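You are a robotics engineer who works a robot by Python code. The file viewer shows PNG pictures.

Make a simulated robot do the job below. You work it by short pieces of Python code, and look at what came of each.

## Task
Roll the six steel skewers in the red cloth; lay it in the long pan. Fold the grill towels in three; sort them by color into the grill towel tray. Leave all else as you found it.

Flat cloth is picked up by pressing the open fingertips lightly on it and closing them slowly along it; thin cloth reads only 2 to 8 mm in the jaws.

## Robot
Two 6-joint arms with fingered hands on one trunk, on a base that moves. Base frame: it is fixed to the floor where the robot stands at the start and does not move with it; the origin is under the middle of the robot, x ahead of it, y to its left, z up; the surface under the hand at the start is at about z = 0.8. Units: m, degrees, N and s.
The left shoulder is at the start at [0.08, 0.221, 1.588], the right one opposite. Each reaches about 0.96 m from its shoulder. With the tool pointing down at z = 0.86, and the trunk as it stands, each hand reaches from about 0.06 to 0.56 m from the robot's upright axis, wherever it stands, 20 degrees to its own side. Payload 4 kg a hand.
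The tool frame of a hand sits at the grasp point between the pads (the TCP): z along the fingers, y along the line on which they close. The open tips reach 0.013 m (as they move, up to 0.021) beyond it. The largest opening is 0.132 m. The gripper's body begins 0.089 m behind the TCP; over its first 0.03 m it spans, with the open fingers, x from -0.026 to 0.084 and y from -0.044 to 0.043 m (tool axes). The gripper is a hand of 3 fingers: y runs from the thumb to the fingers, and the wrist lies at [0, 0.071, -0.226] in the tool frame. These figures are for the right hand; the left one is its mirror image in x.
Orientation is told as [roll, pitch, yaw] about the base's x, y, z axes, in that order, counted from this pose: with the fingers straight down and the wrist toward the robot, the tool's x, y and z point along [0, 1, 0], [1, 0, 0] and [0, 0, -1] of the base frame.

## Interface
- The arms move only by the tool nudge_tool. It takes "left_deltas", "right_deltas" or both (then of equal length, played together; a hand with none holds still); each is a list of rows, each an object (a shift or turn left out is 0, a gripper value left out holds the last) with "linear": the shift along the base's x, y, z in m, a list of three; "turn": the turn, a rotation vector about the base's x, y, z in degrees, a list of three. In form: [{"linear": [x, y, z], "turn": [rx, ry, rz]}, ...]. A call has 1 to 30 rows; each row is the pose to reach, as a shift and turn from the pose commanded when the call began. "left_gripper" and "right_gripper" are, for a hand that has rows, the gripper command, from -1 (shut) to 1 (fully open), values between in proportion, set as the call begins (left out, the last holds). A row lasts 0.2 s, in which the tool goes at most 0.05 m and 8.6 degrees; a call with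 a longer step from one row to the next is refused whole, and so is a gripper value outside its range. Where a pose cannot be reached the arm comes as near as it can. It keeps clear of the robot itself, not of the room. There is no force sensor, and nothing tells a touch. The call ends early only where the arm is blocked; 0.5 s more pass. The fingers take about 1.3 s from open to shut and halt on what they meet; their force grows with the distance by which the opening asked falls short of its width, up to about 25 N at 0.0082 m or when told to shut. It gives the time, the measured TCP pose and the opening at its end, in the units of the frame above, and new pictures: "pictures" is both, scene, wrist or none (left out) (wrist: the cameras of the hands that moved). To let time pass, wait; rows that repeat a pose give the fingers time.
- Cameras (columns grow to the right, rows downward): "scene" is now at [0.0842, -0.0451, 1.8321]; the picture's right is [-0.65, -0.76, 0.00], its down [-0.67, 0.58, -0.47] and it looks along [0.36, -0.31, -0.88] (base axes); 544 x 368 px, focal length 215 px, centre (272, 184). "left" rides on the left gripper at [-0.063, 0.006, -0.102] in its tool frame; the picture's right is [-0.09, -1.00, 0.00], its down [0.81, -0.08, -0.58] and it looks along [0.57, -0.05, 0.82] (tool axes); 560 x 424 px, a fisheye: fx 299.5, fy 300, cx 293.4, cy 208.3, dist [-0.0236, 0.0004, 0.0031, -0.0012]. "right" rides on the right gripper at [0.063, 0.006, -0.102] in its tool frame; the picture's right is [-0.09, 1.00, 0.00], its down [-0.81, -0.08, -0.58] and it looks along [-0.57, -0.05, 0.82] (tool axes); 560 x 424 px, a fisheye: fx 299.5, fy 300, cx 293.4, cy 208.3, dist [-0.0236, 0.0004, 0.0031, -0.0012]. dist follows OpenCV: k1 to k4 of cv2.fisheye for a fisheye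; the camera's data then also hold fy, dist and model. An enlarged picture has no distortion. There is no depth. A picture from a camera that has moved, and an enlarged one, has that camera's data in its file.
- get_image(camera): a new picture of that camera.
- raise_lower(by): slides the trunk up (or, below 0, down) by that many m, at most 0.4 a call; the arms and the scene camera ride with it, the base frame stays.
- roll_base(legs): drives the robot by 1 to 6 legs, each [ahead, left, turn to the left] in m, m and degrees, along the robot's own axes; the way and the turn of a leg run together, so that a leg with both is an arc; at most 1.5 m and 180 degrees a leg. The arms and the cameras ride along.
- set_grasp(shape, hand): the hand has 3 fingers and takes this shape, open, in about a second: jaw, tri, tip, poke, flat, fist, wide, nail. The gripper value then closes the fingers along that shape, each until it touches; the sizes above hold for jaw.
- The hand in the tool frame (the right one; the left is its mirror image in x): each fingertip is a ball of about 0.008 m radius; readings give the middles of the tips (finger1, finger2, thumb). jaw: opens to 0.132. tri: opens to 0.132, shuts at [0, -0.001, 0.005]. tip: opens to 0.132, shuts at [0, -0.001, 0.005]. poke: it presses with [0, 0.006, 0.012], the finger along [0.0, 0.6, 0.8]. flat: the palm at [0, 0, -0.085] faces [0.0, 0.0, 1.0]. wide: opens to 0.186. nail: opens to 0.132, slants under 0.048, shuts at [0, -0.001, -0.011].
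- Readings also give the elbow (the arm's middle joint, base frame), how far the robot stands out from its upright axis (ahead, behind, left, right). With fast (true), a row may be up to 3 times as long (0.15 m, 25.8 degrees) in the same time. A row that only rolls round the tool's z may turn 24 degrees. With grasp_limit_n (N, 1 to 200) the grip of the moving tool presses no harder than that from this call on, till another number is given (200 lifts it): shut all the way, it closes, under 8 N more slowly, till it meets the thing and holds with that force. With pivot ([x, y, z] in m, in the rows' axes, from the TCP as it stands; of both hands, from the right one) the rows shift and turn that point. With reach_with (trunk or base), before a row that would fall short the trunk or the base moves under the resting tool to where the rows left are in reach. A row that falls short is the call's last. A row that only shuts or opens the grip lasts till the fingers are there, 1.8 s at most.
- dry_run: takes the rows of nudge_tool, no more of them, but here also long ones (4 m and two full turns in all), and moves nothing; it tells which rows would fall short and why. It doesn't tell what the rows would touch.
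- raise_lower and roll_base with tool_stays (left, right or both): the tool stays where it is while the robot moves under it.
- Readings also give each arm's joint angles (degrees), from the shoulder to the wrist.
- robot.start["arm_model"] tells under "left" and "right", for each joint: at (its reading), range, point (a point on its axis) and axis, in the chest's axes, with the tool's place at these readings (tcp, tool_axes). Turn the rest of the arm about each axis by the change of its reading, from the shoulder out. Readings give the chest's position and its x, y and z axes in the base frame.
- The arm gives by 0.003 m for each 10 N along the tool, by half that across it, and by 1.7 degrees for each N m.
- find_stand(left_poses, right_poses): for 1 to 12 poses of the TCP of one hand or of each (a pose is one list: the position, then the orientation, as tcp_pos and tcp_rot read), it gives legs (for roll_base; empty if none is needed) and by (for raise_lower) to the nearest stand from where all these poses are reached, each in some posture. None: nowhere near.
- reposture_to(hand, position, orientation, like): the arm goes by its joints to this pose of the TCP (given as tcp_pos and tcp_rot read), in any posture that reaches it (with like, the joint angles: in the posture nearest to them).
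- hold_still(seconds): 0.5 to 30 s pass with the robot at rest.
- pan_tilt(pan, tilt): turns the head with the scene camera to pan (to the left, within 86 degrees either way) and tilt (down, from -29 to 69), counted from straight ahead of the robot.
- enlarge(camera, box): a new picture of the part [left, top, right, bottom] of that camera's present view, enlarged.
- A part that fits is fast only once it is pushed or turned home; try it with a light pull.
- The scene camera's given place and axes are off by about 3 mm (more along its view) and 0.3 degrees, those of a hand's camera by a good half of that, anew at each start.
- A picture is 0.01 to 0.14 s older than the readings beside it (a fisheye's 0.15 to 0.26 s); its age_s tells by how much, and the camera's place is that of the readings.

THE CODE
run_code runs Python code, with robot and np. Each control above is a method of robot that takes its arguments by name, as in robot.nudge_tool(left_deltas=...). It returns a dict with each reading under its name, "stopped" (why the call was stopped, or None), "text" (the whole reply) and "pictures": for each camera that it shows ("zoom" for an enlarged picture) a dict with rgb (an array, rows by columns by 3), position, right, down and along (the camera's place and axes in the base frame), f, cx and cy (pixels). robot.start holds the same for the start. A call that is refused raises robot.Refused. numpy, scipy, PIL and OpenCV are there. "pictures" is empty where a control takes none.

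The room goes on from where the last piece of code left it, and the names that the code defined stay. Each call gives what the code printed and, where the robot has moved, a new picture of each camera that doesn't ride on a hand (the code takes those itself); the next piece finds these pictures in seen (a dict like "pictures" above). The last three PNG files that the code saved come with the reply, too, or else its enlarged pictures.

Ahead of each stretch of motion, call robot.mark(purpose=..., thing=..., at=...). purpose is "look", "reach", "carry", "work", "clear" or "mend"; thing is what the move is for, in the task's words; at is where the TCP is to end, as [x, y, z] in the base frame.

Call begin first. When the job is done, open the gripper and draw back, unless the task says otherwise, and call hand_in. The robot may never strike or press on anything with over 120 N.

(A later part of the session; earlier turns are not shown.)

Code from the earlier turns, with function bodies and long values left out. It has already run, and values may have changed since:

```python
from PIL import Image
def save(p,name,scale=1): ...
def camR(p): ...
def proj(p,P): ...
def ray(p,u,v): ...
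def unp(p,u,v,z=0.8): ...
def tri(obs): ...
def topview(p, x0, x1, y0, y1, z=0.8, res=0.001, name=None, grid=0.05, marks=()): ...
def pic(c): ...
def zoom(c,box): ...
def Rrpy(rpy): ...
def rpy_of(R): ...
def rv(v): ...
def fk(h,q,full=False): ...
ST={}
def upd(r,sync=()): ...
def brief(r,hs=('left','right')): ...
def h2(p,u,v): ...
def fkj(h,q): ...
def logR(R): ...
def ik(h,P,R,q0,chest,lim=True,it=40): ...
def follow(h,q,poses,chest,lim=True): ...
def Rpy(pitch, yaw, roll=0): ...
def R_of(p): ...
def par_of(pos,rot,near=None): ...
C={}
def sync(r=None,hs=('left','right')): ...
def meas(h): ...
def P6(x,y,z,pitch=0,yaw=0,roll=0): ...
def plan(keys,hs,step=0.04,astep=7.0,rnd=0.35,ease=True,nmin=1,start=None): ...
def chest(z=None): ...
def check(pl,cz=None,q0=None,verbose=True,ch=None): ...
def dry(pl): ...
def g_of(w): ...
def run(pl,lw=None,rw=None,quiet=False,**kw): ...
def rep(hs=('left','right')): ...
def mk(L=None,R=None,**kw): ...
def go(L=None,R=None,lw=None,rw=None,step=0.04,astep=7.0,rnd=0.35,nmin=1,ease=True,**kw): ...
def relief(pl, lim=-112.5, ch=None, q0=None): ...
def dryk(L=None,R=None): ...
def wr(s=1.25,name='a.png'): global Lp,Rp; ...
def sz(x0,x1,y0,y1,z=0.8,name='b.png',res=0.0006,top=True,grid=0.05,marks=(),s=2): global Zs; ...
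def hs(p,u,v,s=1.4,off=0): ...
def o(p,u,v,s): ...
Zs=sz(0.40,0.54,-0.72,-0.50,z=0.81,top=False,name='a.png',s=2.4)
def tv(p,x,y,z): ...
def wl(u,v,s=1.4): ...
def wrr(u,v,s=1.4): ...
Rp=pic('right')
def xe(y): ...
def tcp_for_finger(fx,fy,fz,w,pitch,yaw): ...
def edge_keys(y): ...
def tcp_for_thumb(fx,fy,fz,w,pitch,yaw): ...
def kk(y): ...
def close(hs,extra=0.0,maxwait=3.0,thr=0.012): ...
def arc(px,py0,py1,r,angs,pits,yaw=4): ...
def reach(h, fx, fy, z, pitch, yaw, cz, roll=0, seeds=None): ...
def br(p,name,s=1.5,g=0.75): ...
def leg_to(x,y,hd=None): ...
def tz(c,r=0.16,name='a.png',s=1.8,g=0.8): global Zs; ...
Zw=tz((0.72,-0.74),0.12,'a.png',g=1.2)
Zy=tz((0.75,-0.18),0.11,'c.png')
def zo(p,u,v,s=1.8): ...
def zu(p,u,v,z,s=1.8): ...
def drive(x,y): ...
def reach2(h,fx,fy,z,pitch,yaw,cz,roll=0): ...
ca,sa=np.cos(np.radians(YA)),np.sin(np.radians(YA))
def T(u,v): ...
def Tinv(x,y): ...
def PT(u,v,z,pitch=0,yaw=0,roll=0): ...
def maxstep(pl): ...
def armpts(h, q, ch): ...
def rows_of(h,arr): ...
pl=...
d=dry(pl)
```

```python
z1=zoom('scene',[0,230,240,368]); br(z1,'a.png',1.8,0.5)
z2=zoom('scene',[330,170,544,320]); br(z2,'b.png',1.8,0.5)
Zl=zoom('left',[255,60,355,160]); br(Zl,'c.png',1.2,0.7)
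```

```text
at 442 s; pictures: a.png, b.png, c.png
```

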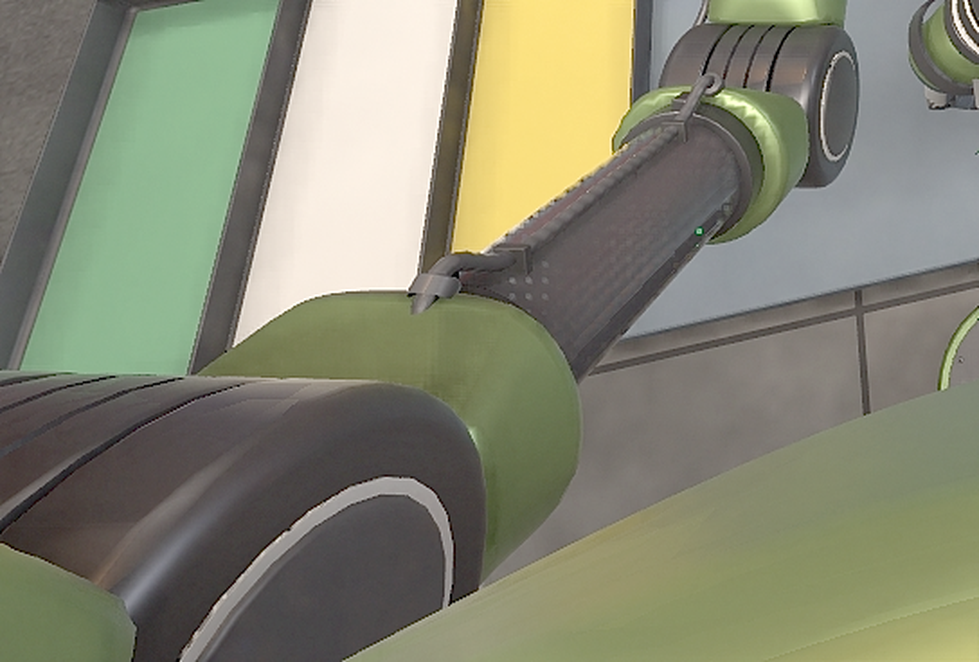

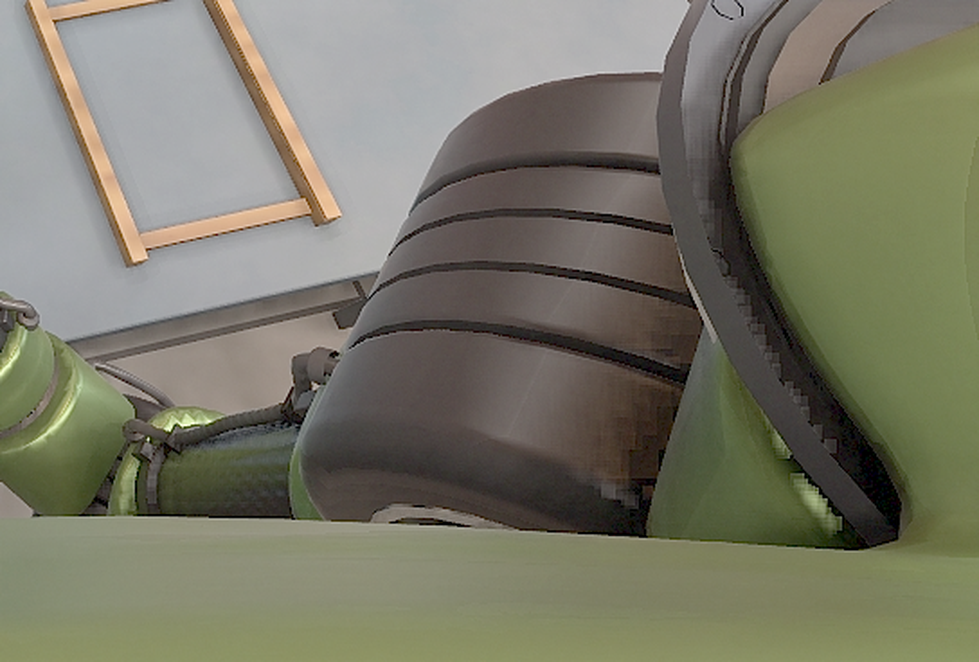

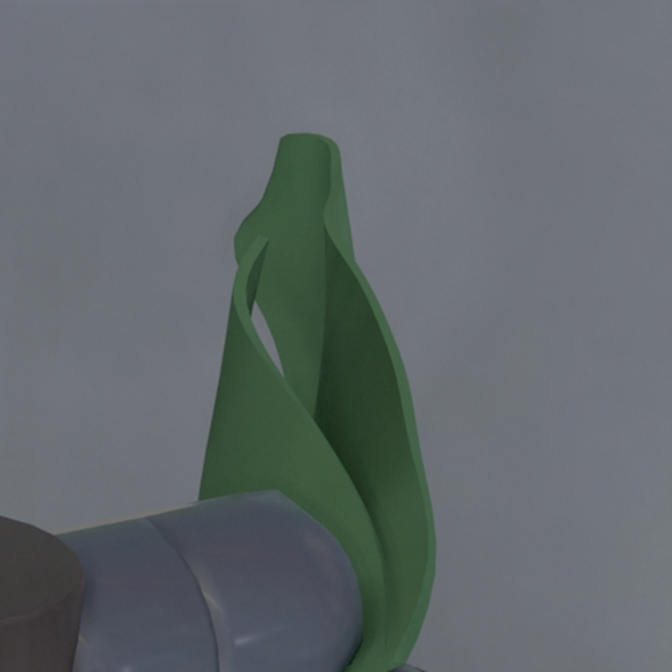

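```python
S=pic('scene')
for z in (0.0,0.05,0.3): print(z,'right foot',zu(z2,338,318,z),'left',unp(S,105,303,z).round(3),unp(S,133,300,z).round(3),unp(S,60,312,z).round(3))
print(S['position'])
p=robot.start['pictures']; print(p.keys()); 
im=p['scene']['rgb']; Image.fromarray(np.clip((im/255.)**0.55*255,0,255).astype(np.uint8)).resize((1360,920),Image.LANCZOS).save('a.png')
```

```text
0.0 right foot [ 0.1729 -1.494   0.    ] left [0.335 0.691 0.   ] [0.303 0.504 0.   ] [0.359 0.981 0.   ]
0.05 right foot [ 0.1696 -1.4628  0.05  ] left [0.327 0.658 0.05 ] [0.296 0.477 0.05 ] [0.351 0.94  0.05 ]
0.3 right foot [ 0.1531 -1.3068  0.3   ] left [0.287 0.493 0.3  ] [0.261 0.339 0.3  ] [0.307 0.732 0.3  ]
[ 0.0605 -0.4323  1.7014]
dict_keys(['scene', 'right', 'left'])
at 442 s; pictures: a.png
```

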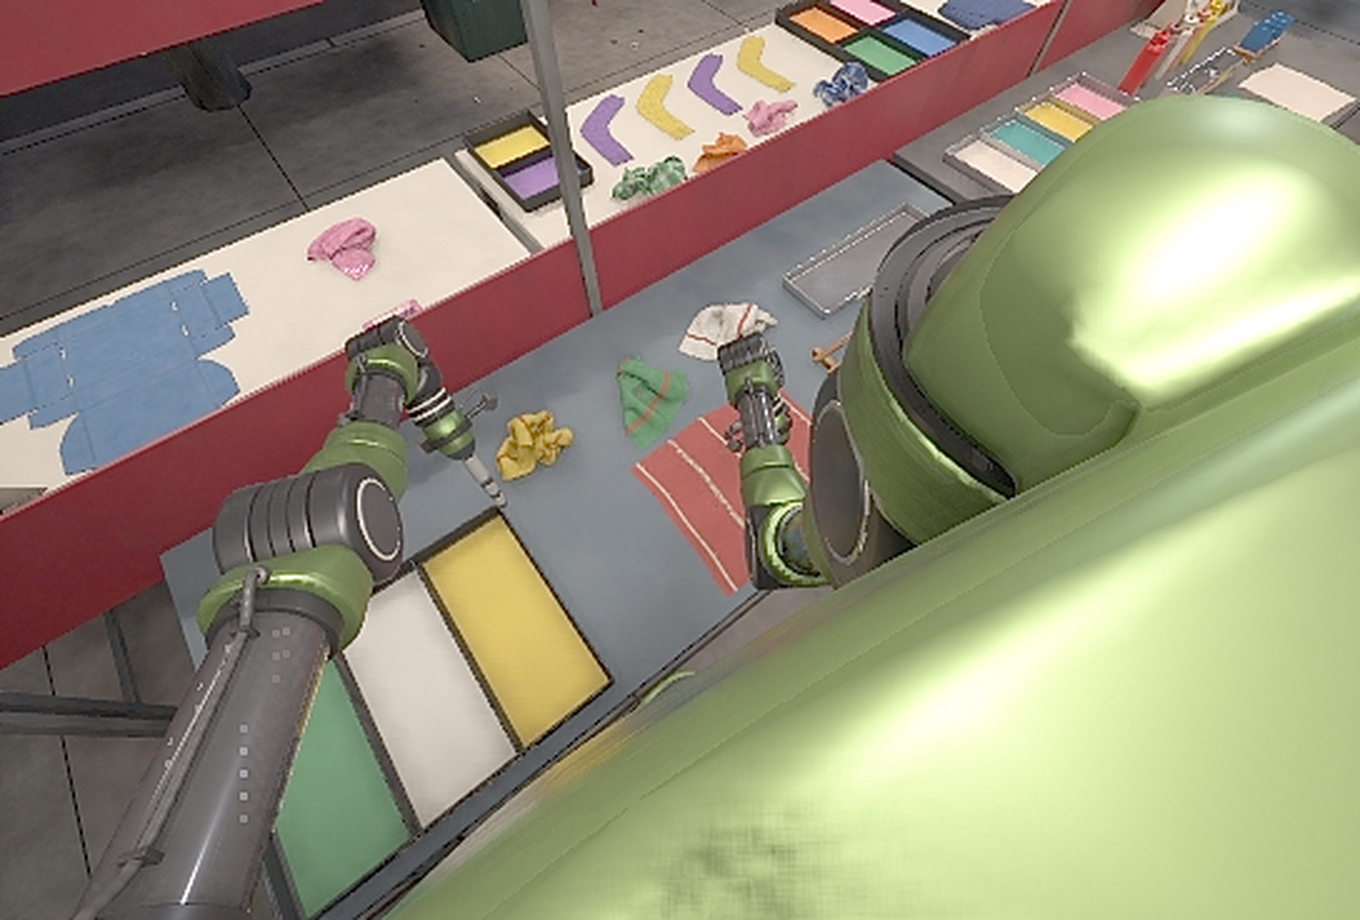

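```python
for cz in (1.38,1.41,1.457):
    print(cz,[ (fy,round(reach2('left',0.66,fy,0.82,0,90,cz)[1],4)) for fy in (-0.02,0.03,0.10)],[ (fy,round(reach2('right',0.35,fy,z,0,-90,cz)[1],4)) for fy in (-0.02,0.10) for z in (0.82,1.0)])
robot.mark(purpose='carry',thing='green grill towel to the grill towel tray',at=[0.245,0.40,1.045])
drive(-0.05,0.39)
print(ST['left_fingertips'],ST['right_fingertips'])
wr(1.4,'w.png')
sz(0.2,0.74,0.25,0.62,z=0.804,name='s.png',res=0.0007)
```

```text
1.38 [(-0.02, np.float64(0.0)), (0.03, np.float64(0.0)), (0.1, np.float64(0.0))] [(-0.02, np.float64(0.0)), (-0.02, np.float64(0.0)), (0.1, np.float64(0.0)), (0.1, np.float64(0.0))]
1.41 [(-0.02, np.float64(0.0)), (0.03, np.float64(0.0)), (0.1, np.float64(0.0))] [(-0.02, np.float64(0.0)), (-0.02, np.float64(0.0)), (0.1, np.float64(0.0)), (0.1, np.float64(0.0))]
1.457 [(-0.02, np.float64(0.0241)), (0.03, np.float64(0.0043)), (0.1, np.float64(0.0))] [(-0.02, np.float64(0.0)), (-0.02, np.float64(0.0)), (0.1, np.float64(0.0)), (0.1, np.float64(0.0001))]
base [-0.0489, 0.3942, -3.4] dt 6.0
t445.8 left [ 0.5535  0.3892  1.0466 -0.1885 86.8    -0.2109] err mm [0. 0. 0.] w 0.0000 tipz [0.0053, 0.0051, 0.003] chest 1.4573
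t445.8 right [  0.2452   0.4097   1.0471   0.3055 -93.5     -0.0815] err mm [0. 0. 0.] w 0.0000 tipz [0.0059, 0.0039, 0.0047] chest 1.4573
[[-0.0113, 0.0034, 0.0053], [0.0127, 0.0034, 0.0051], [0.0005, -0.0066, 0.003]] [[0.0118, 0.0066, 0.0059], [-0.0117, 0.0055, 0.0039], [-0.0007, -0.0079, 0.0047]]
at 447 s; pictures: scene, w.png, s.png
```

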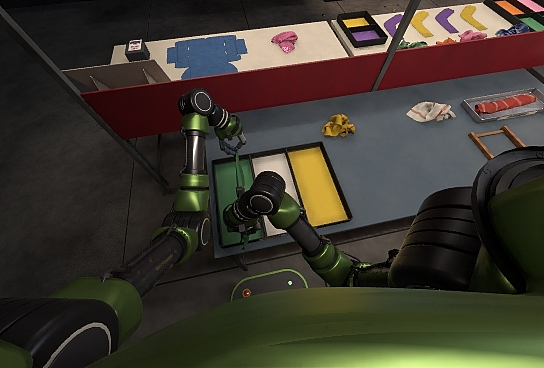

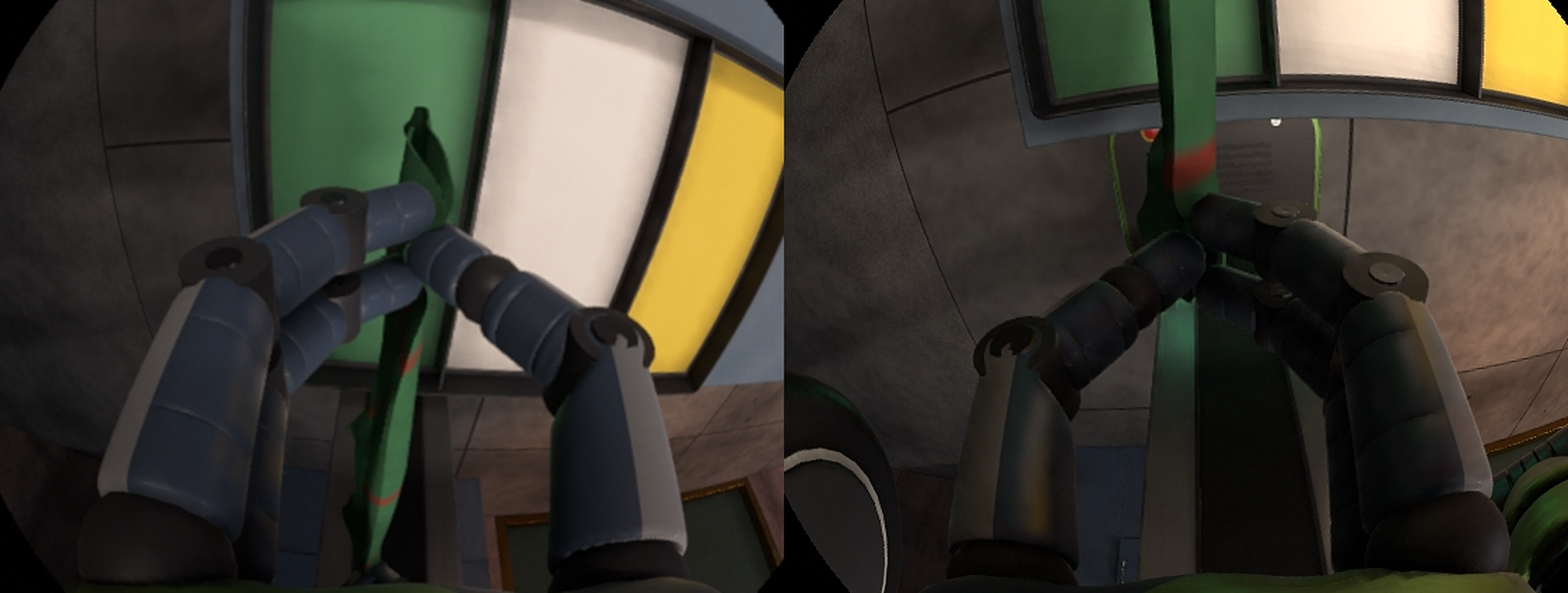

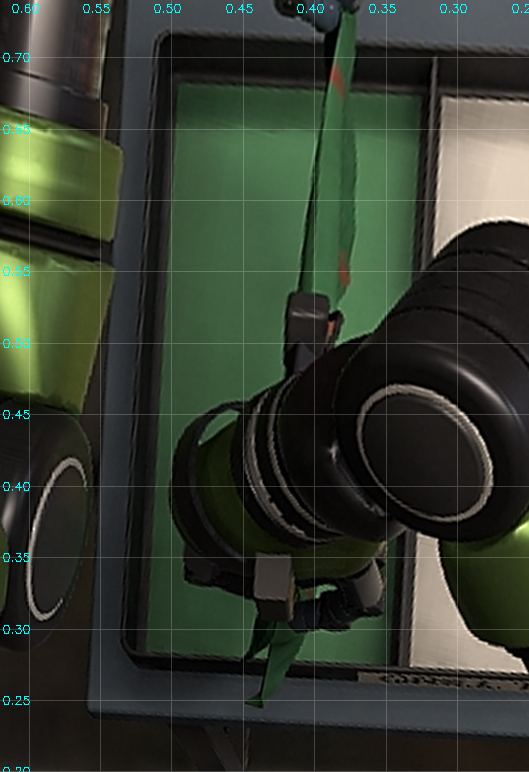

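```python
print('near-left floor',tri([wrr(1054,97),tv(Zs,0.283,0.518,0.804)]), unp(*wrr(1054,97),0.805))
print('near-right floor',unp(*wrr(1263,76),0.805), unp(*wl(436,367),0.805), tri([wrr(1263,76),wl(436,367)]))
print('white near-right floor',tri([wrr(1458,84),wl(608,372)]))
print('white far-right floor',tri([wl(689,40),(pic('scene'),286.5,152.5)]), unp(*wl(689,40),0.805))
print('rim near-left',tri([wrr(1033,116),tv(Zs,0.274,0.533,0.804)]))
a=topview(Lp,0.24,0.70,0.28,0.56,z=0.805,res=0.0006,name='a.png',grid=0.02)
b=topview(Rp,0.22,0.36,0.28,0.56,z=0.805,res=0.0004,name='b.png',grid=0.02)
Zl=zoom('left',[255,60,355,160]); br(Zl,'c.png',1.2,0.5)
```

```text
near-left floor (array([0.2825, 0.5176, 0.8075]), [0.32437435647194246, 0.30933799325503514]) [0.2827 0.5187 0.805 ]
near-right floor [0.2689 0.3475 0.805 ] [0.2733 0.3466 0.805 ] (array([0.2683, 0.3464, 0.8001]), [0.37403331624333463, 0.2552863830198914])
white near-right floor (array([0.2588, 0.135 , 0.7951]), [12.622620520280822, 9.582568926699546])
white far-right floor (array([0.6654, 0.1305, 0.7971]), [2.2092783083004983, 0.6423655899924641]) [0.6625 0.1398 0.805 ]
rim near-left (array([0.2716, 0.5323, 0.8213]), [2.3537950431710493, 2.0329841582215886])
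at 447 s; pictures: a.png, b.png, c.png
```

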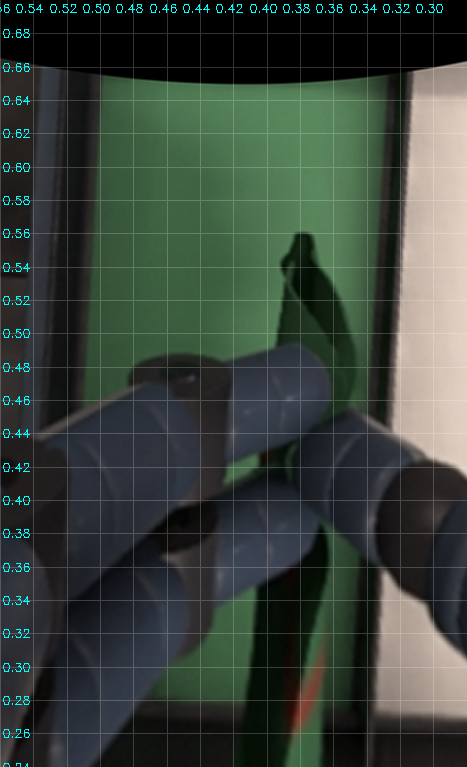

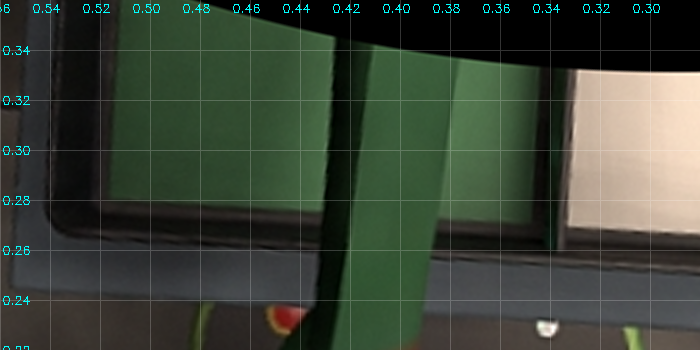

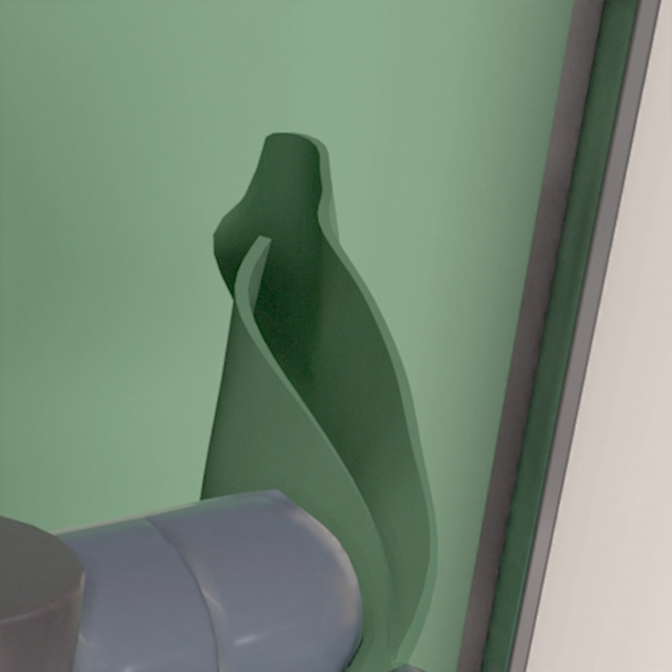

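```python
CC=np.array([0.476,0.422])
def Q(s,t): return CC+s*np.array([ca,sa])+t*np.array([-sa,ca])
def Qinv(x,y): d=np.array([x,y])-CC; return round(d@[ca,sa],4),round(d@[-sa,ca],4)
SN,SF=-0.162,0.147
def KQ(ks,dl=(0,0),dr=(0,0)):
    L=[P6(*Q(SF,k[0]+dl[0]),k[1]+dl[1],0,86.7,(k[2] if len(k)>2 else 0)) for k in ks]
    R=[P6(*Q(SN,k[0]+dr[0]),k[1]+dr[1],0,-93.3,(k[2] if len(k)>2 else 0)) for k in ks]
    return dict(L=L,R=R)
pl=mk(**KQ([(0.046,1.046)]),step=0.02); check(pl); d=dry(pl); assert 'short' not in d
robot.mark(purpose='carry',thing='green grill towel into the green compartment',at=list(Q(SN,0.046))+[1.0])
run(pl)
upd(robot.raise_lower(by=-0.05)); sync(); rep()
pl=mk(**KQ([(0.028,0.978),(-0.052,0.895)]),step=0.012); check(pl); d=dry(pl); assert 'short' not in d
robot.mark(purpose='work',thing='green grill towel: fold in three',at=list(Q(SN,-0.052))+[0.895])
run(pl)
wr(1.4,'w.png')
sz(0.24,0.72,0.28,0.56,z=0.806,name='s.png',res=0.0006,grid=0.02)
```

```text
left n 7 bad [] min [ -12.   30.    0.   73.   40. -103.  107.] max [  -5.   38.    0.   87.   41. -103.  117.] maxstep 3.0
right n 7 bad [] min [ -42.   -5.    0.  121.   29. -100.  143.] max [-40.   7.   0. 135.  30. -98. 144.] maxstep 3.0
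t449.9 left [ 0.624   0.4557  1.0446 -0.1941 86.8    -0.111 ] err mm [-1.4 -3.8 -1.4] w 0.0000 tipz [0.0053, 0.0051, 0.003] chest 1.4566
t449.9 right [  0.3162   0.4747   1.0478  -0.0183 -93.5      0.2994] err mm [-0.7 -2.5  1.8] w 0.0000 tipz [0.0059, 0.0051, 0.0047] chest 1.4566
t451.2 left [ 0.6249  0.4561  0.9961 -0.1941 86.8    -0.111 ] err mm [0. 0. 0.] w 0.0000 tipz [0.0053, 0.0051, 0.003] chest 1.408
t451.2 right [  0.315    0.4727   0.9987  -0.0244 -93.4999   0.3993] err mm [0. 0. 0.] w 0.0000 tipz [0.0059, 0.0051, 0.0047] chest 1.408
left n 13 bad [] min [ -14.   37.    0.   54.   39. -102.  103.] max [ -6.  39.   0.  73.  41. -83. 107.] maxstep 2.0
right n 13 bad [] min [-41.  -8.   0. 119.  30. -97. 125.] max [-28.   5.   0. 122.  35. -89. 143.] maxstep 2.0
t454.3 left [ 0.6196  0.3593  0.8946  0.4939 86.8999  0.1269] err mm [-0.2 -2.3 -0.4] w 0.0000 tipz [0.0053, 0.0051, 0.003] chest 1.4083
t454.3 right [  0.3115   0.3785   0.8942   0.0101 -92.9     -0.1997] err mm [ 0.2 -0.9 -0.8] w 0.0000 tipz [0.0059, 0.0051, 0.0047] chest 1.4083
at 454 s; pictures: scene, w.png, s.png
```

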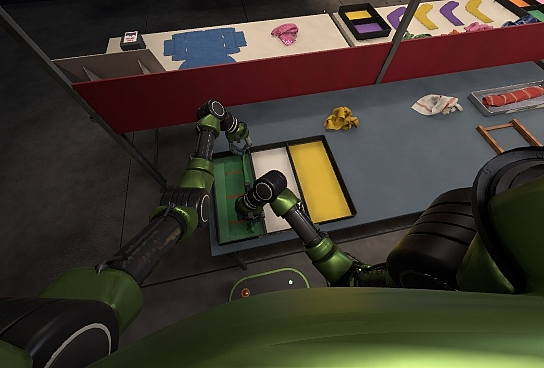

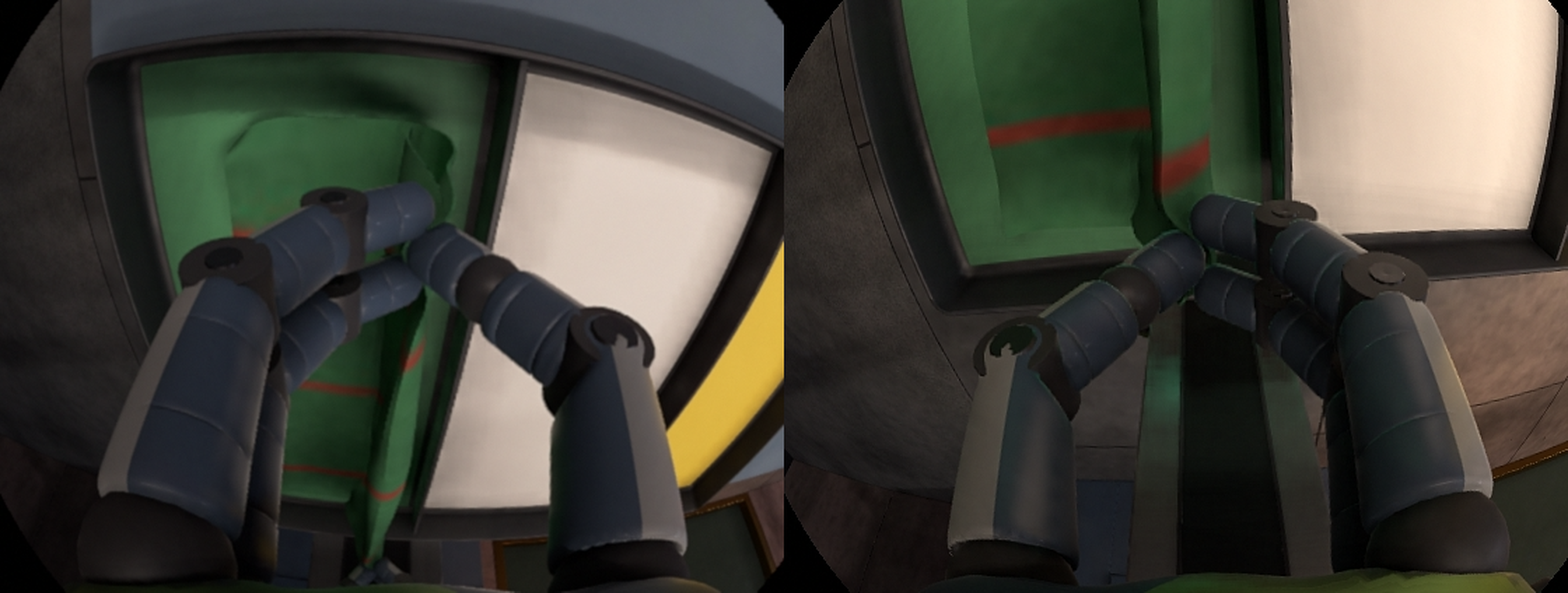

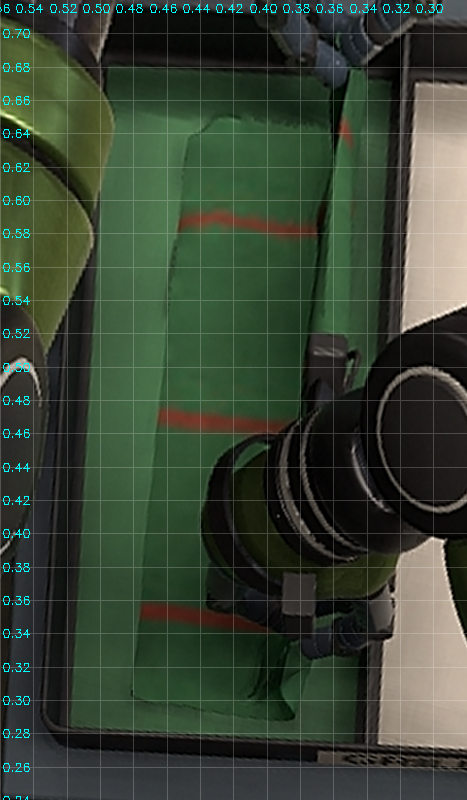

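```python
def KQ(ks,dl=(0,0),dr=(0,0)):
    L=[P6(*Q(SF,k[0]+dl[0]),k[1]+dl[1],0,86.7,(k[2] if len(k)>2 else 0)) for k in ks]
    R=[P6(*Q(SN,k[0]+dr[0]),k[1]+dr[1],0,-93.3,(k[2] if len(k)>2 else 0)) for k in ks]
    return dict(L=L,R=R)
Zl=zoom('left',[140,60,340,200]); br(Zl,'c.png',1.4,0.5)
pl=mk(**KQ([(-0.008,0.872,-5),(0.028,0.842,-14)],dl=(0.0,0),dr=(0.002,0)),step=0.01); check(pl); d=dry(pl); print(d); assert 'short' not in d
robot.mark(purpose='work',thing='green grill towel: fold in three',at=list(Q(SN,0.03))+[0.84])
run(pl)
wr(1.4,'w.png')
sz(0.24,0.72,0.28,0.56,z=0.81,name='s.png',res=0.0006,grid=0.02)
```

```text
left n 11 bad [] min [-13.  36.   0.  45.  40. -84.  83.] max [ -2.  38.   0.  54.  54. -83. 102.] maxstep 3.0
right n 11 bad [] min [-46.  -7.   0. 100.  17. -89. 126.] max [-30.   4.   0. 118.  33. -83. 137.] maxstep 3.0
every row is in reach
left fingertips at the last pose, as now bent (base frame): [[0.636, 0.442, 0.836], [0.612, 0.445, 0.835], [0.624, 0.434, 0.84]]
right fingertips at the last pose, as now bent (base frame): [[0.328, 0.454, 0.837], [0.304, 0.456, 0.837], [0.316, 0.468, 0.836]]
t457.2 left [  0.6234   0.4409   0.8422   0.3056  86.6968 -13.7056] err mm [-1.  -0.6  0.2] w 0.0000 tipz [0.0053, 0.0051, 0.003] chest 1.4081
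t457.2 right [  0.3173   0.4609   0.8409   0.1211 -92.9121 -13.9122] err mm [ 1.3 -0.4 -1.1] w 0.0000 tipz [0.0059, 0.0051, 0.0047] chest 1.4081
at 457 s; pictures: scene, c.png, w.png, s.png
```

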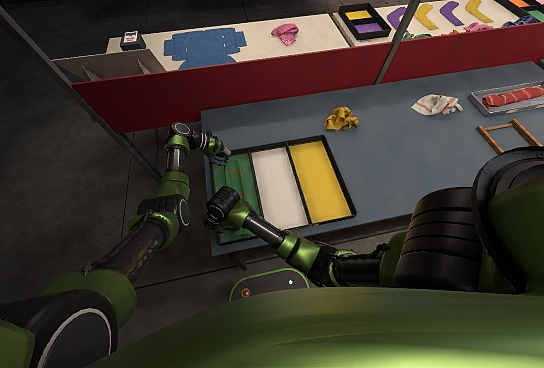

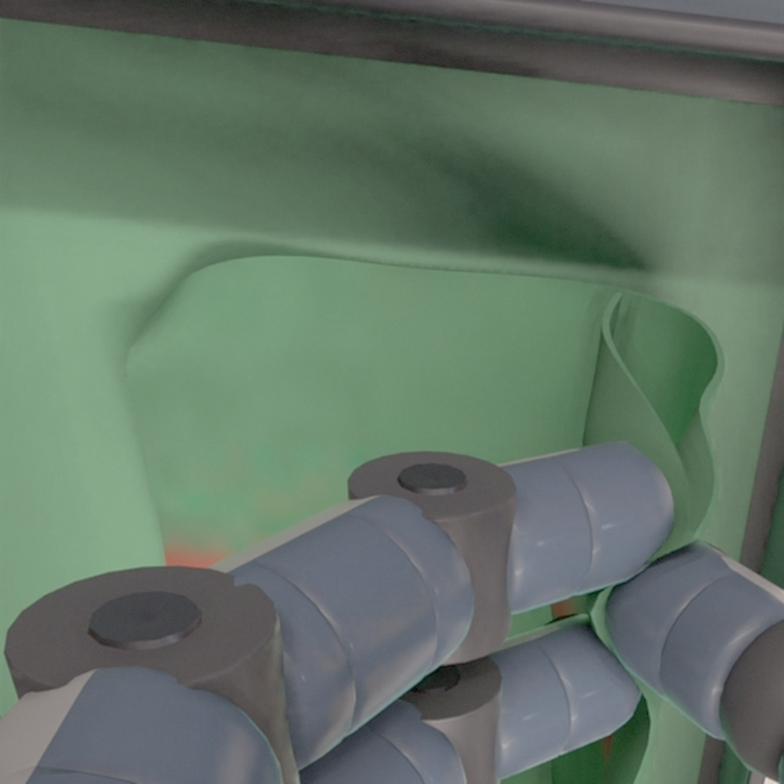

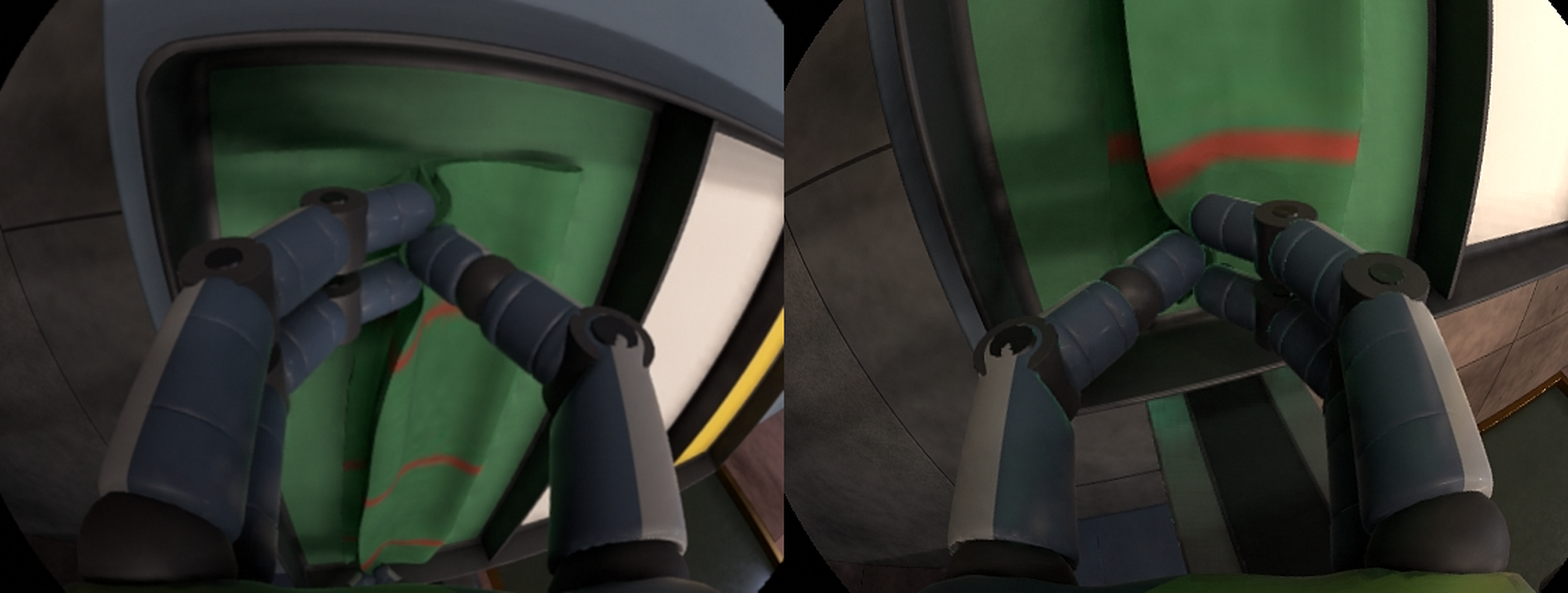

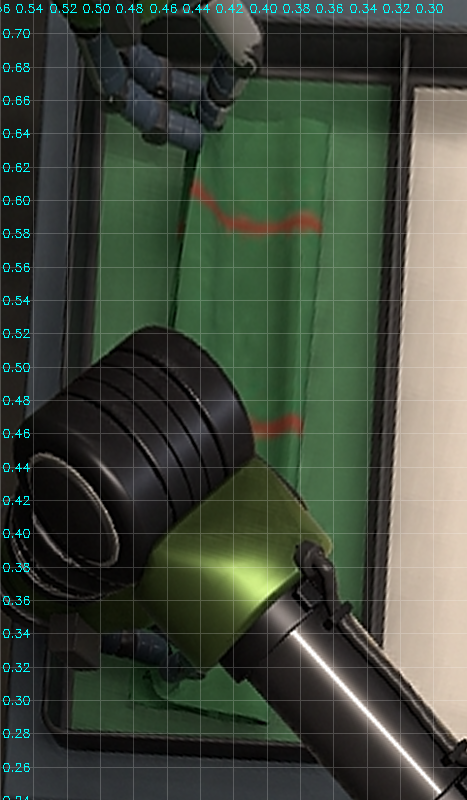

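```python
go(**KQ([(0.034,0.829,-7)],dr=(0.003,0)),step=0.008)
robot.mark(purpose='clear',thing='green grill towel',at=list(Q(SN,0.04))+[0.89])
go(L=[C['left']],R=[C['right']],lw=0.03,rw=0.03)
wr(1.4,'w0.png')
go(**KQ([(0.044,0.842,0),(0.044,0.89,0)],dr=(0.003,0)),step=0.012)
wr(1.4,'w.png')
sz(0.24,0.72,0.28,0.56,z=0.81,name='s.png',res=0.0006,grid=0.02)
```

```text
t458.3 left [ 0.6239  0.4472  0.8296  0.1851 86.7225 -6.7004] err mm [-0.8 -0.3  0.6] w 0.0000 tipz [0.0053, 0.0051, 0.003] chest 1.4081
t458.3 right [  0.3156   0.4685   0.8282   0.0866 -92.975   -7.4055] err mm [-0.8  0.2 -0.8] w 0.0000 tipz [0.0059, 0.0051, 0.0047] chest 1.4081
t459.2 left [ 0.6242  0.447   0.8294  0.0852 86.6219 -6.5063] err mm [-0.5 -0.5  0.4] w 0.0299 tipz [0.0049, 0.0048, 0.0047] chest 1.4081
t459.2 right [  0.3156   0.4686   0.8284  -0.0236 -92.9763  -7.211 ] err mm [-0.8  0.3 -0.6] w 0.0313 tipz [0.0054, 0.0049, 0.0041] chest 1.4081
t461.2 left [ 0.625   0.4566  0.8893  0.3756 86.6     0.423 ] err mm [-0.3 -0.9 -0.7] w 0.0304 tipz [0.0049, 0.0061, 0.0047] chest 1.4081
t461.2 right [  0.3179   0.4785   0.8897   0.11   -92.9     -0.1947] err mm [ 0.9  0.3 -0.3] w 0.0315 tipz [0.0054, 0.0049, 0.0041] chest 1.4081
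at 461 s; pictures: scene, w0.png, w.png, s.png
```

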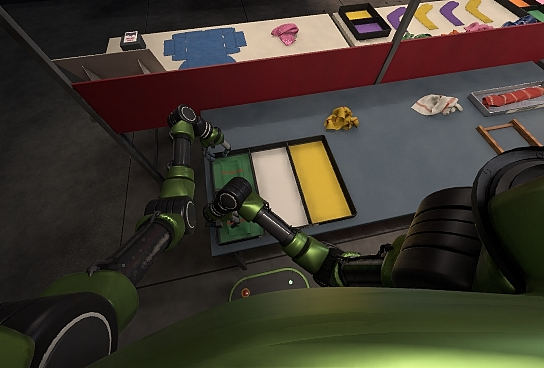

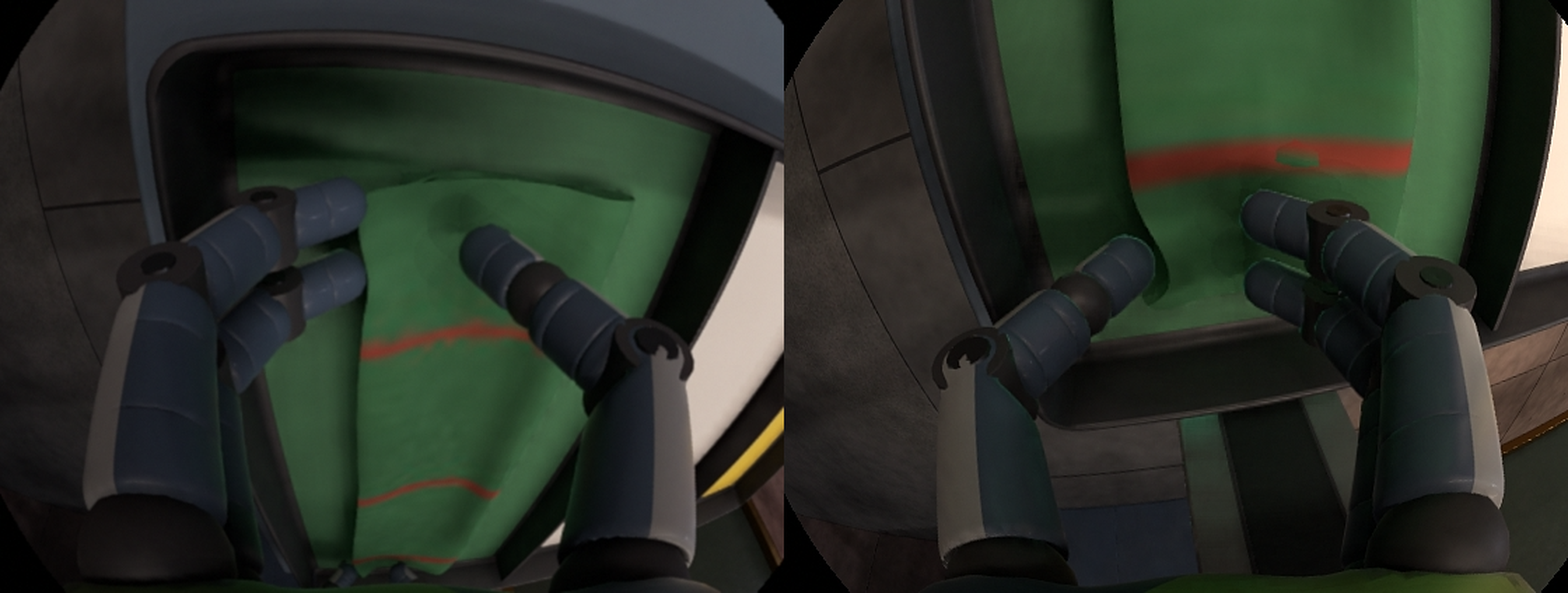

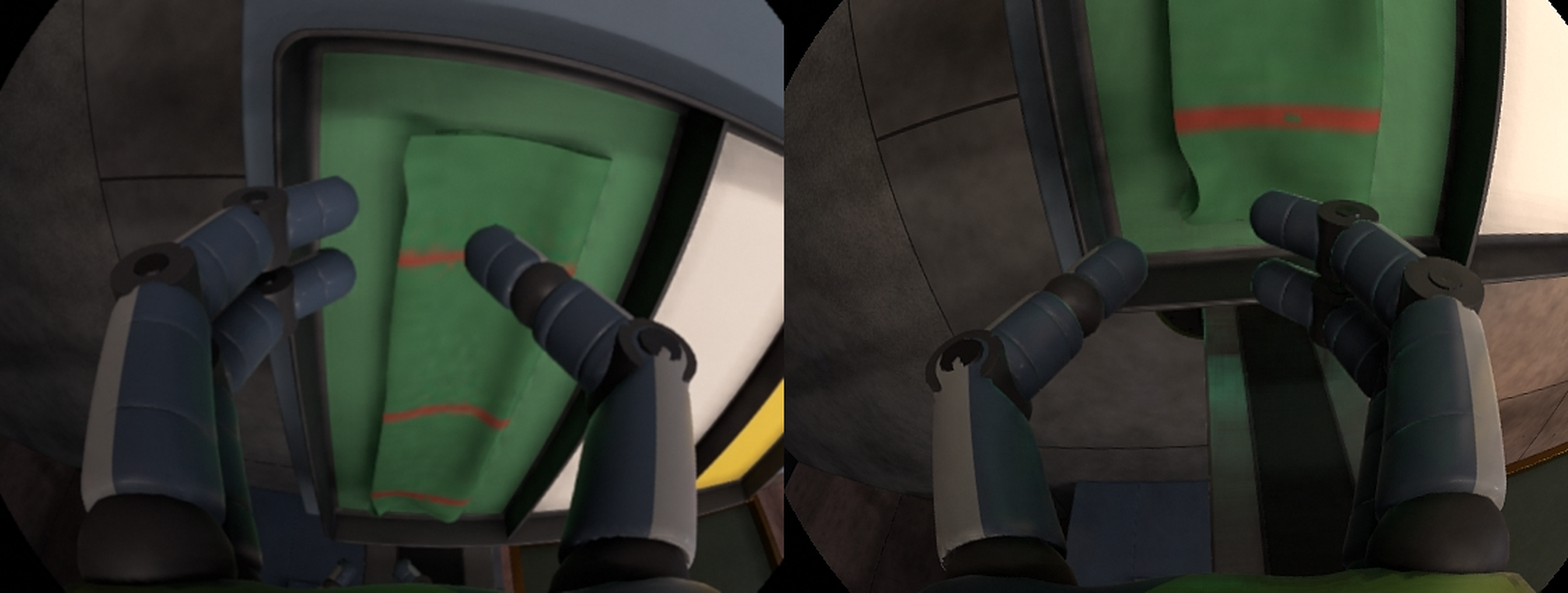

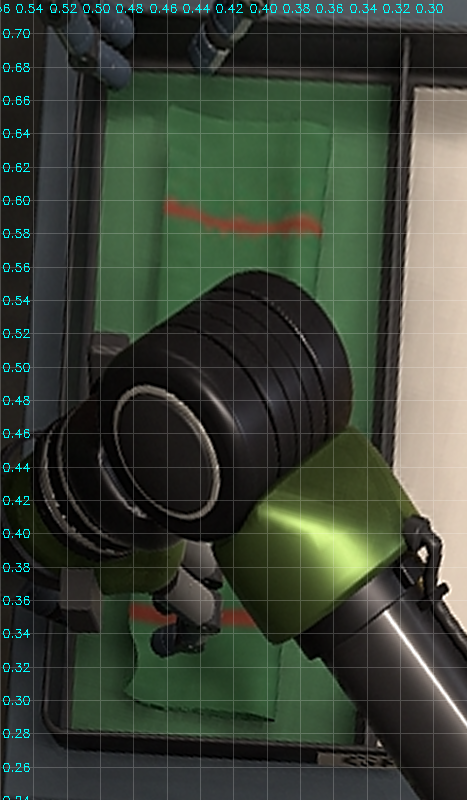

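```python
Zl=zoom('left',[270,60,450,170]); br(Zl,'c.png',1.8,0.55)
Zl=zoom('left',[240,260,400,390]); br(Zl,'a.png',1.6,0.55)
```

```text
at 461 s; pictures: c.png, a.png
```

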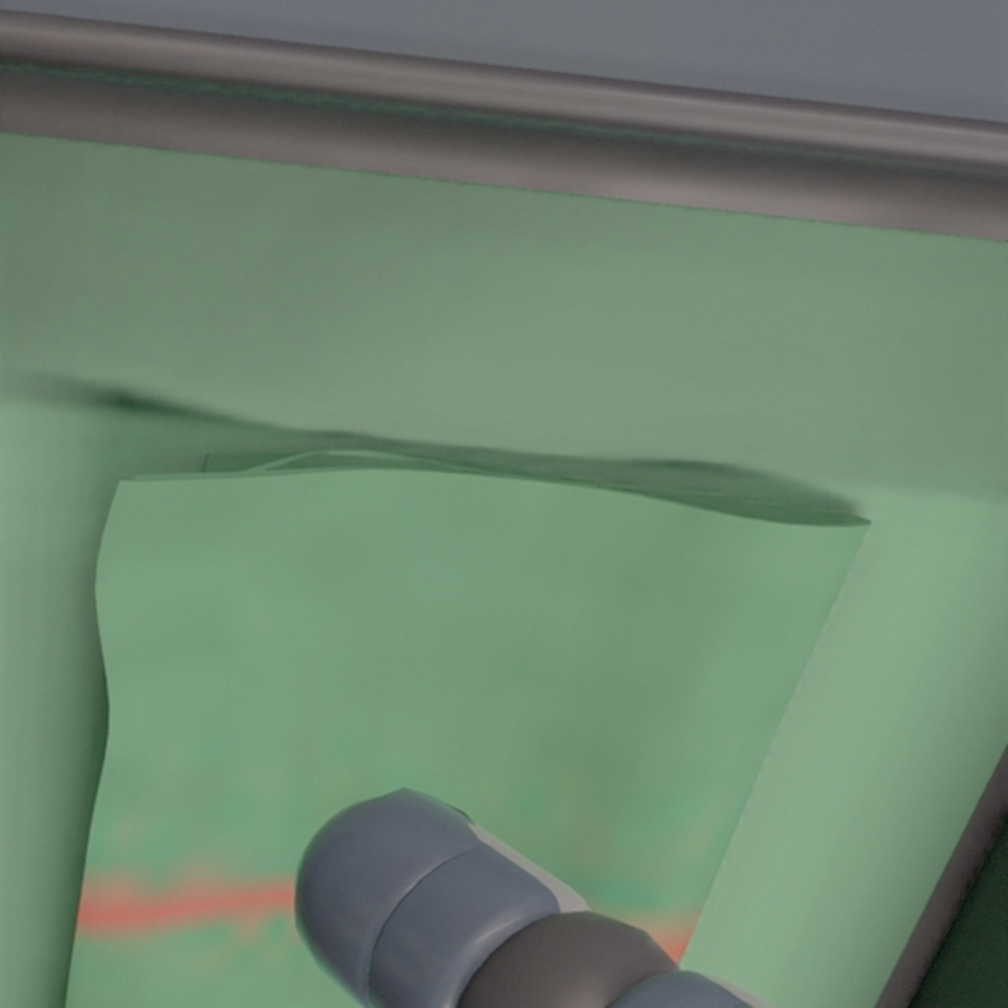

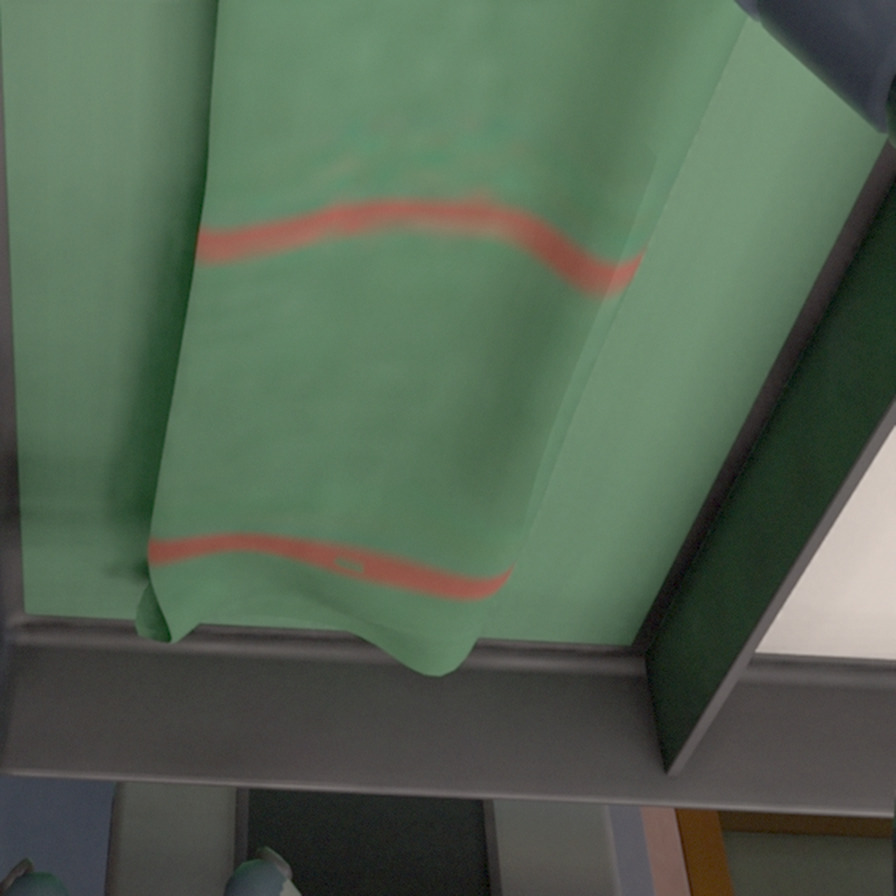

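```python
def vplane(p,u,v):
    d=ray(p,u,v); return np.array(p['position'][:2]),d[:2]/np.linalg.norm(d[:2])
def isect(a,b):
    s=np.linalg.solve(np.array([a[1],-b[1]]).T,b[0]-a[0]); return a[0]+s[0]*a[1]
# column edges: zoom Zl (left cam) and right cam
for nm,(ul,vl_),(ur,vr_) in (('left outer',(112,850),(1210,450)),('panel L',(243,850),(1247,450)),('panel R',(490,850),(1335,400))):
    X=isect(vplane(*zo(Zl,ul,vl_,1.6)),vplane(*wrr(ur,vr_))); print(nm,X-np.array(ST['chest position'][:2]))
Zy2=tz((0.75,-0.18),0.11,'a.png'); Zw2=tz((0.72,-0.73),0.12,'b.png',g=1.2)
```

```text
left outer [-0.1029  0.1286]
panel L [4.5378 0.0789]
panel R [-0.0136 -0.0491]
at 461 s; pictures: a.png, b.png
```

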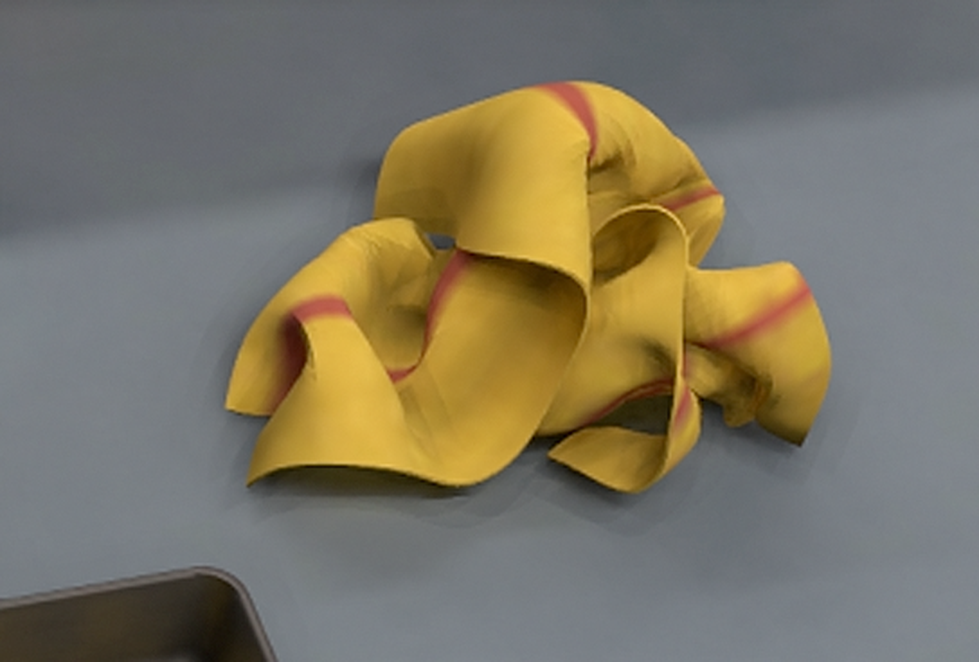

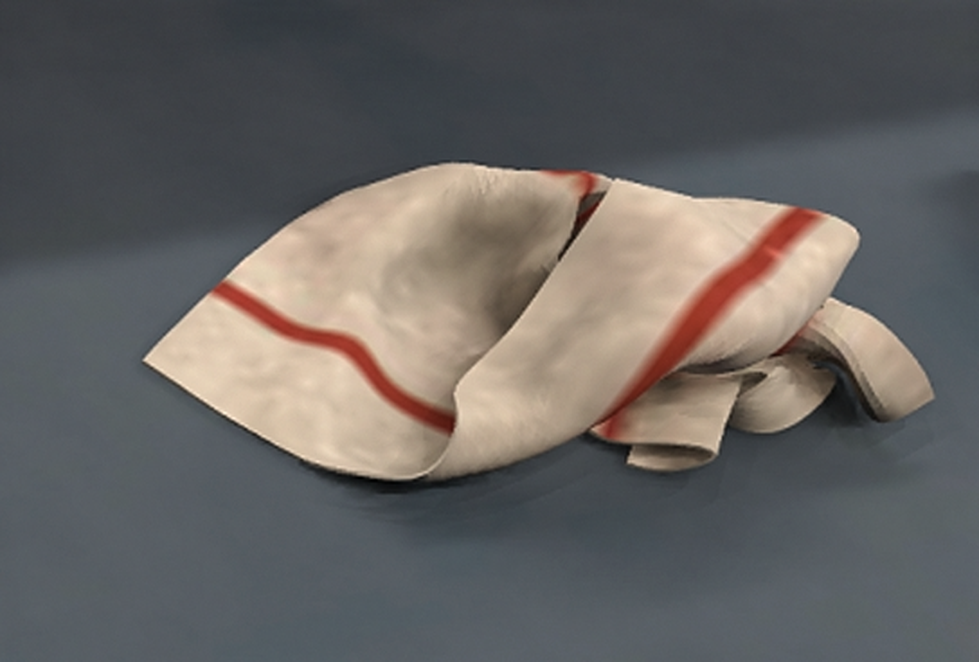

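```python
def tr2(*obs): X,e=tri(list(obs)); return X.round(3),np.round(e,1)
print('y_c1',tr2(zo(Zy,185,488),zo(Zy2,247,487)))
print('y corner 550,455 vs',[ (k,tr2(zo(Zy,*k),zo(Zy2,550,455))) for k in ((470,500),(385,465),(705,438))])
print('y corner 803,445 vs',[ (k,tr2(zo(Zy,*k),zo(Zy2,803,445))) for k in ((705,438),(750,316))])
print('y far-left',[zu(Zy2,375,218,z) for z in (0.803,0.82)])
print('w_c1',tr2(zo(Zw,118,379),zo(Zw2,142,360)))
print('w_c2',[ (k,tr2(zo(Zw,*k),zo(Zw2,612,180))) for k in ((520,222),(500,215),(450,228))])
print('w stripe end',tr2(zo(Zw,595,270),zo(Zw2,805,210)))
print('w curl',tr2(zo(Zw,225,525),zo(Zw2,425,478)))
```

```text
y_c1 (array([ 0.704, -0.084,  0.815]), array([1.4, 1.8]))
y corner 550,455 vs [((470, 500), (array([ 0.684, -0.173,  0.811]), array([14.9, 18. ]))), ((385, 465), (array([ 0.683, -0.165,  0.829]), array([0.4, 0.4]))), ((705, 438), (array([ 0.723, -0.206,  0.762]), array([13.4, 16.4])))]
y corner 803,445 vs [((705, 438), (array([ 0.68 , -0.252,  0.808]), array([2.4, 3. ]))), ((750, 316), (array([ 0.709, -0.265,  0.802]), array([27.9, 33.9])))]
y far-left [array([ 0.8056, -0.1696,  0.803 ]), array([ 0.7905, -0.1587,  0.82  ])]
w_c1 (array([ 0.735, -0.604,  0.808]), array([2.9, 3. ]))
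w_c2 [((520, 222), (array([ 0.736, -0.767,  0.847]), array([4.9, 5.2]))), ((500, 215), (array([ 0.735, -0.762,  0.852]), array([1.8, 1.8]))), ((450, 228), (array([ 0.726, -0.748,  0.862]), array([2.1, 2.2])))]
w stripe end (array([ 0.692, -0.798,  0.865]), array([3.4, 3.6]))
w curl (array([ 0.648, -0.649,  0.823]), array([1.4, 1.5]))
at 461 s; pictures: none, as the robot has not moved
```

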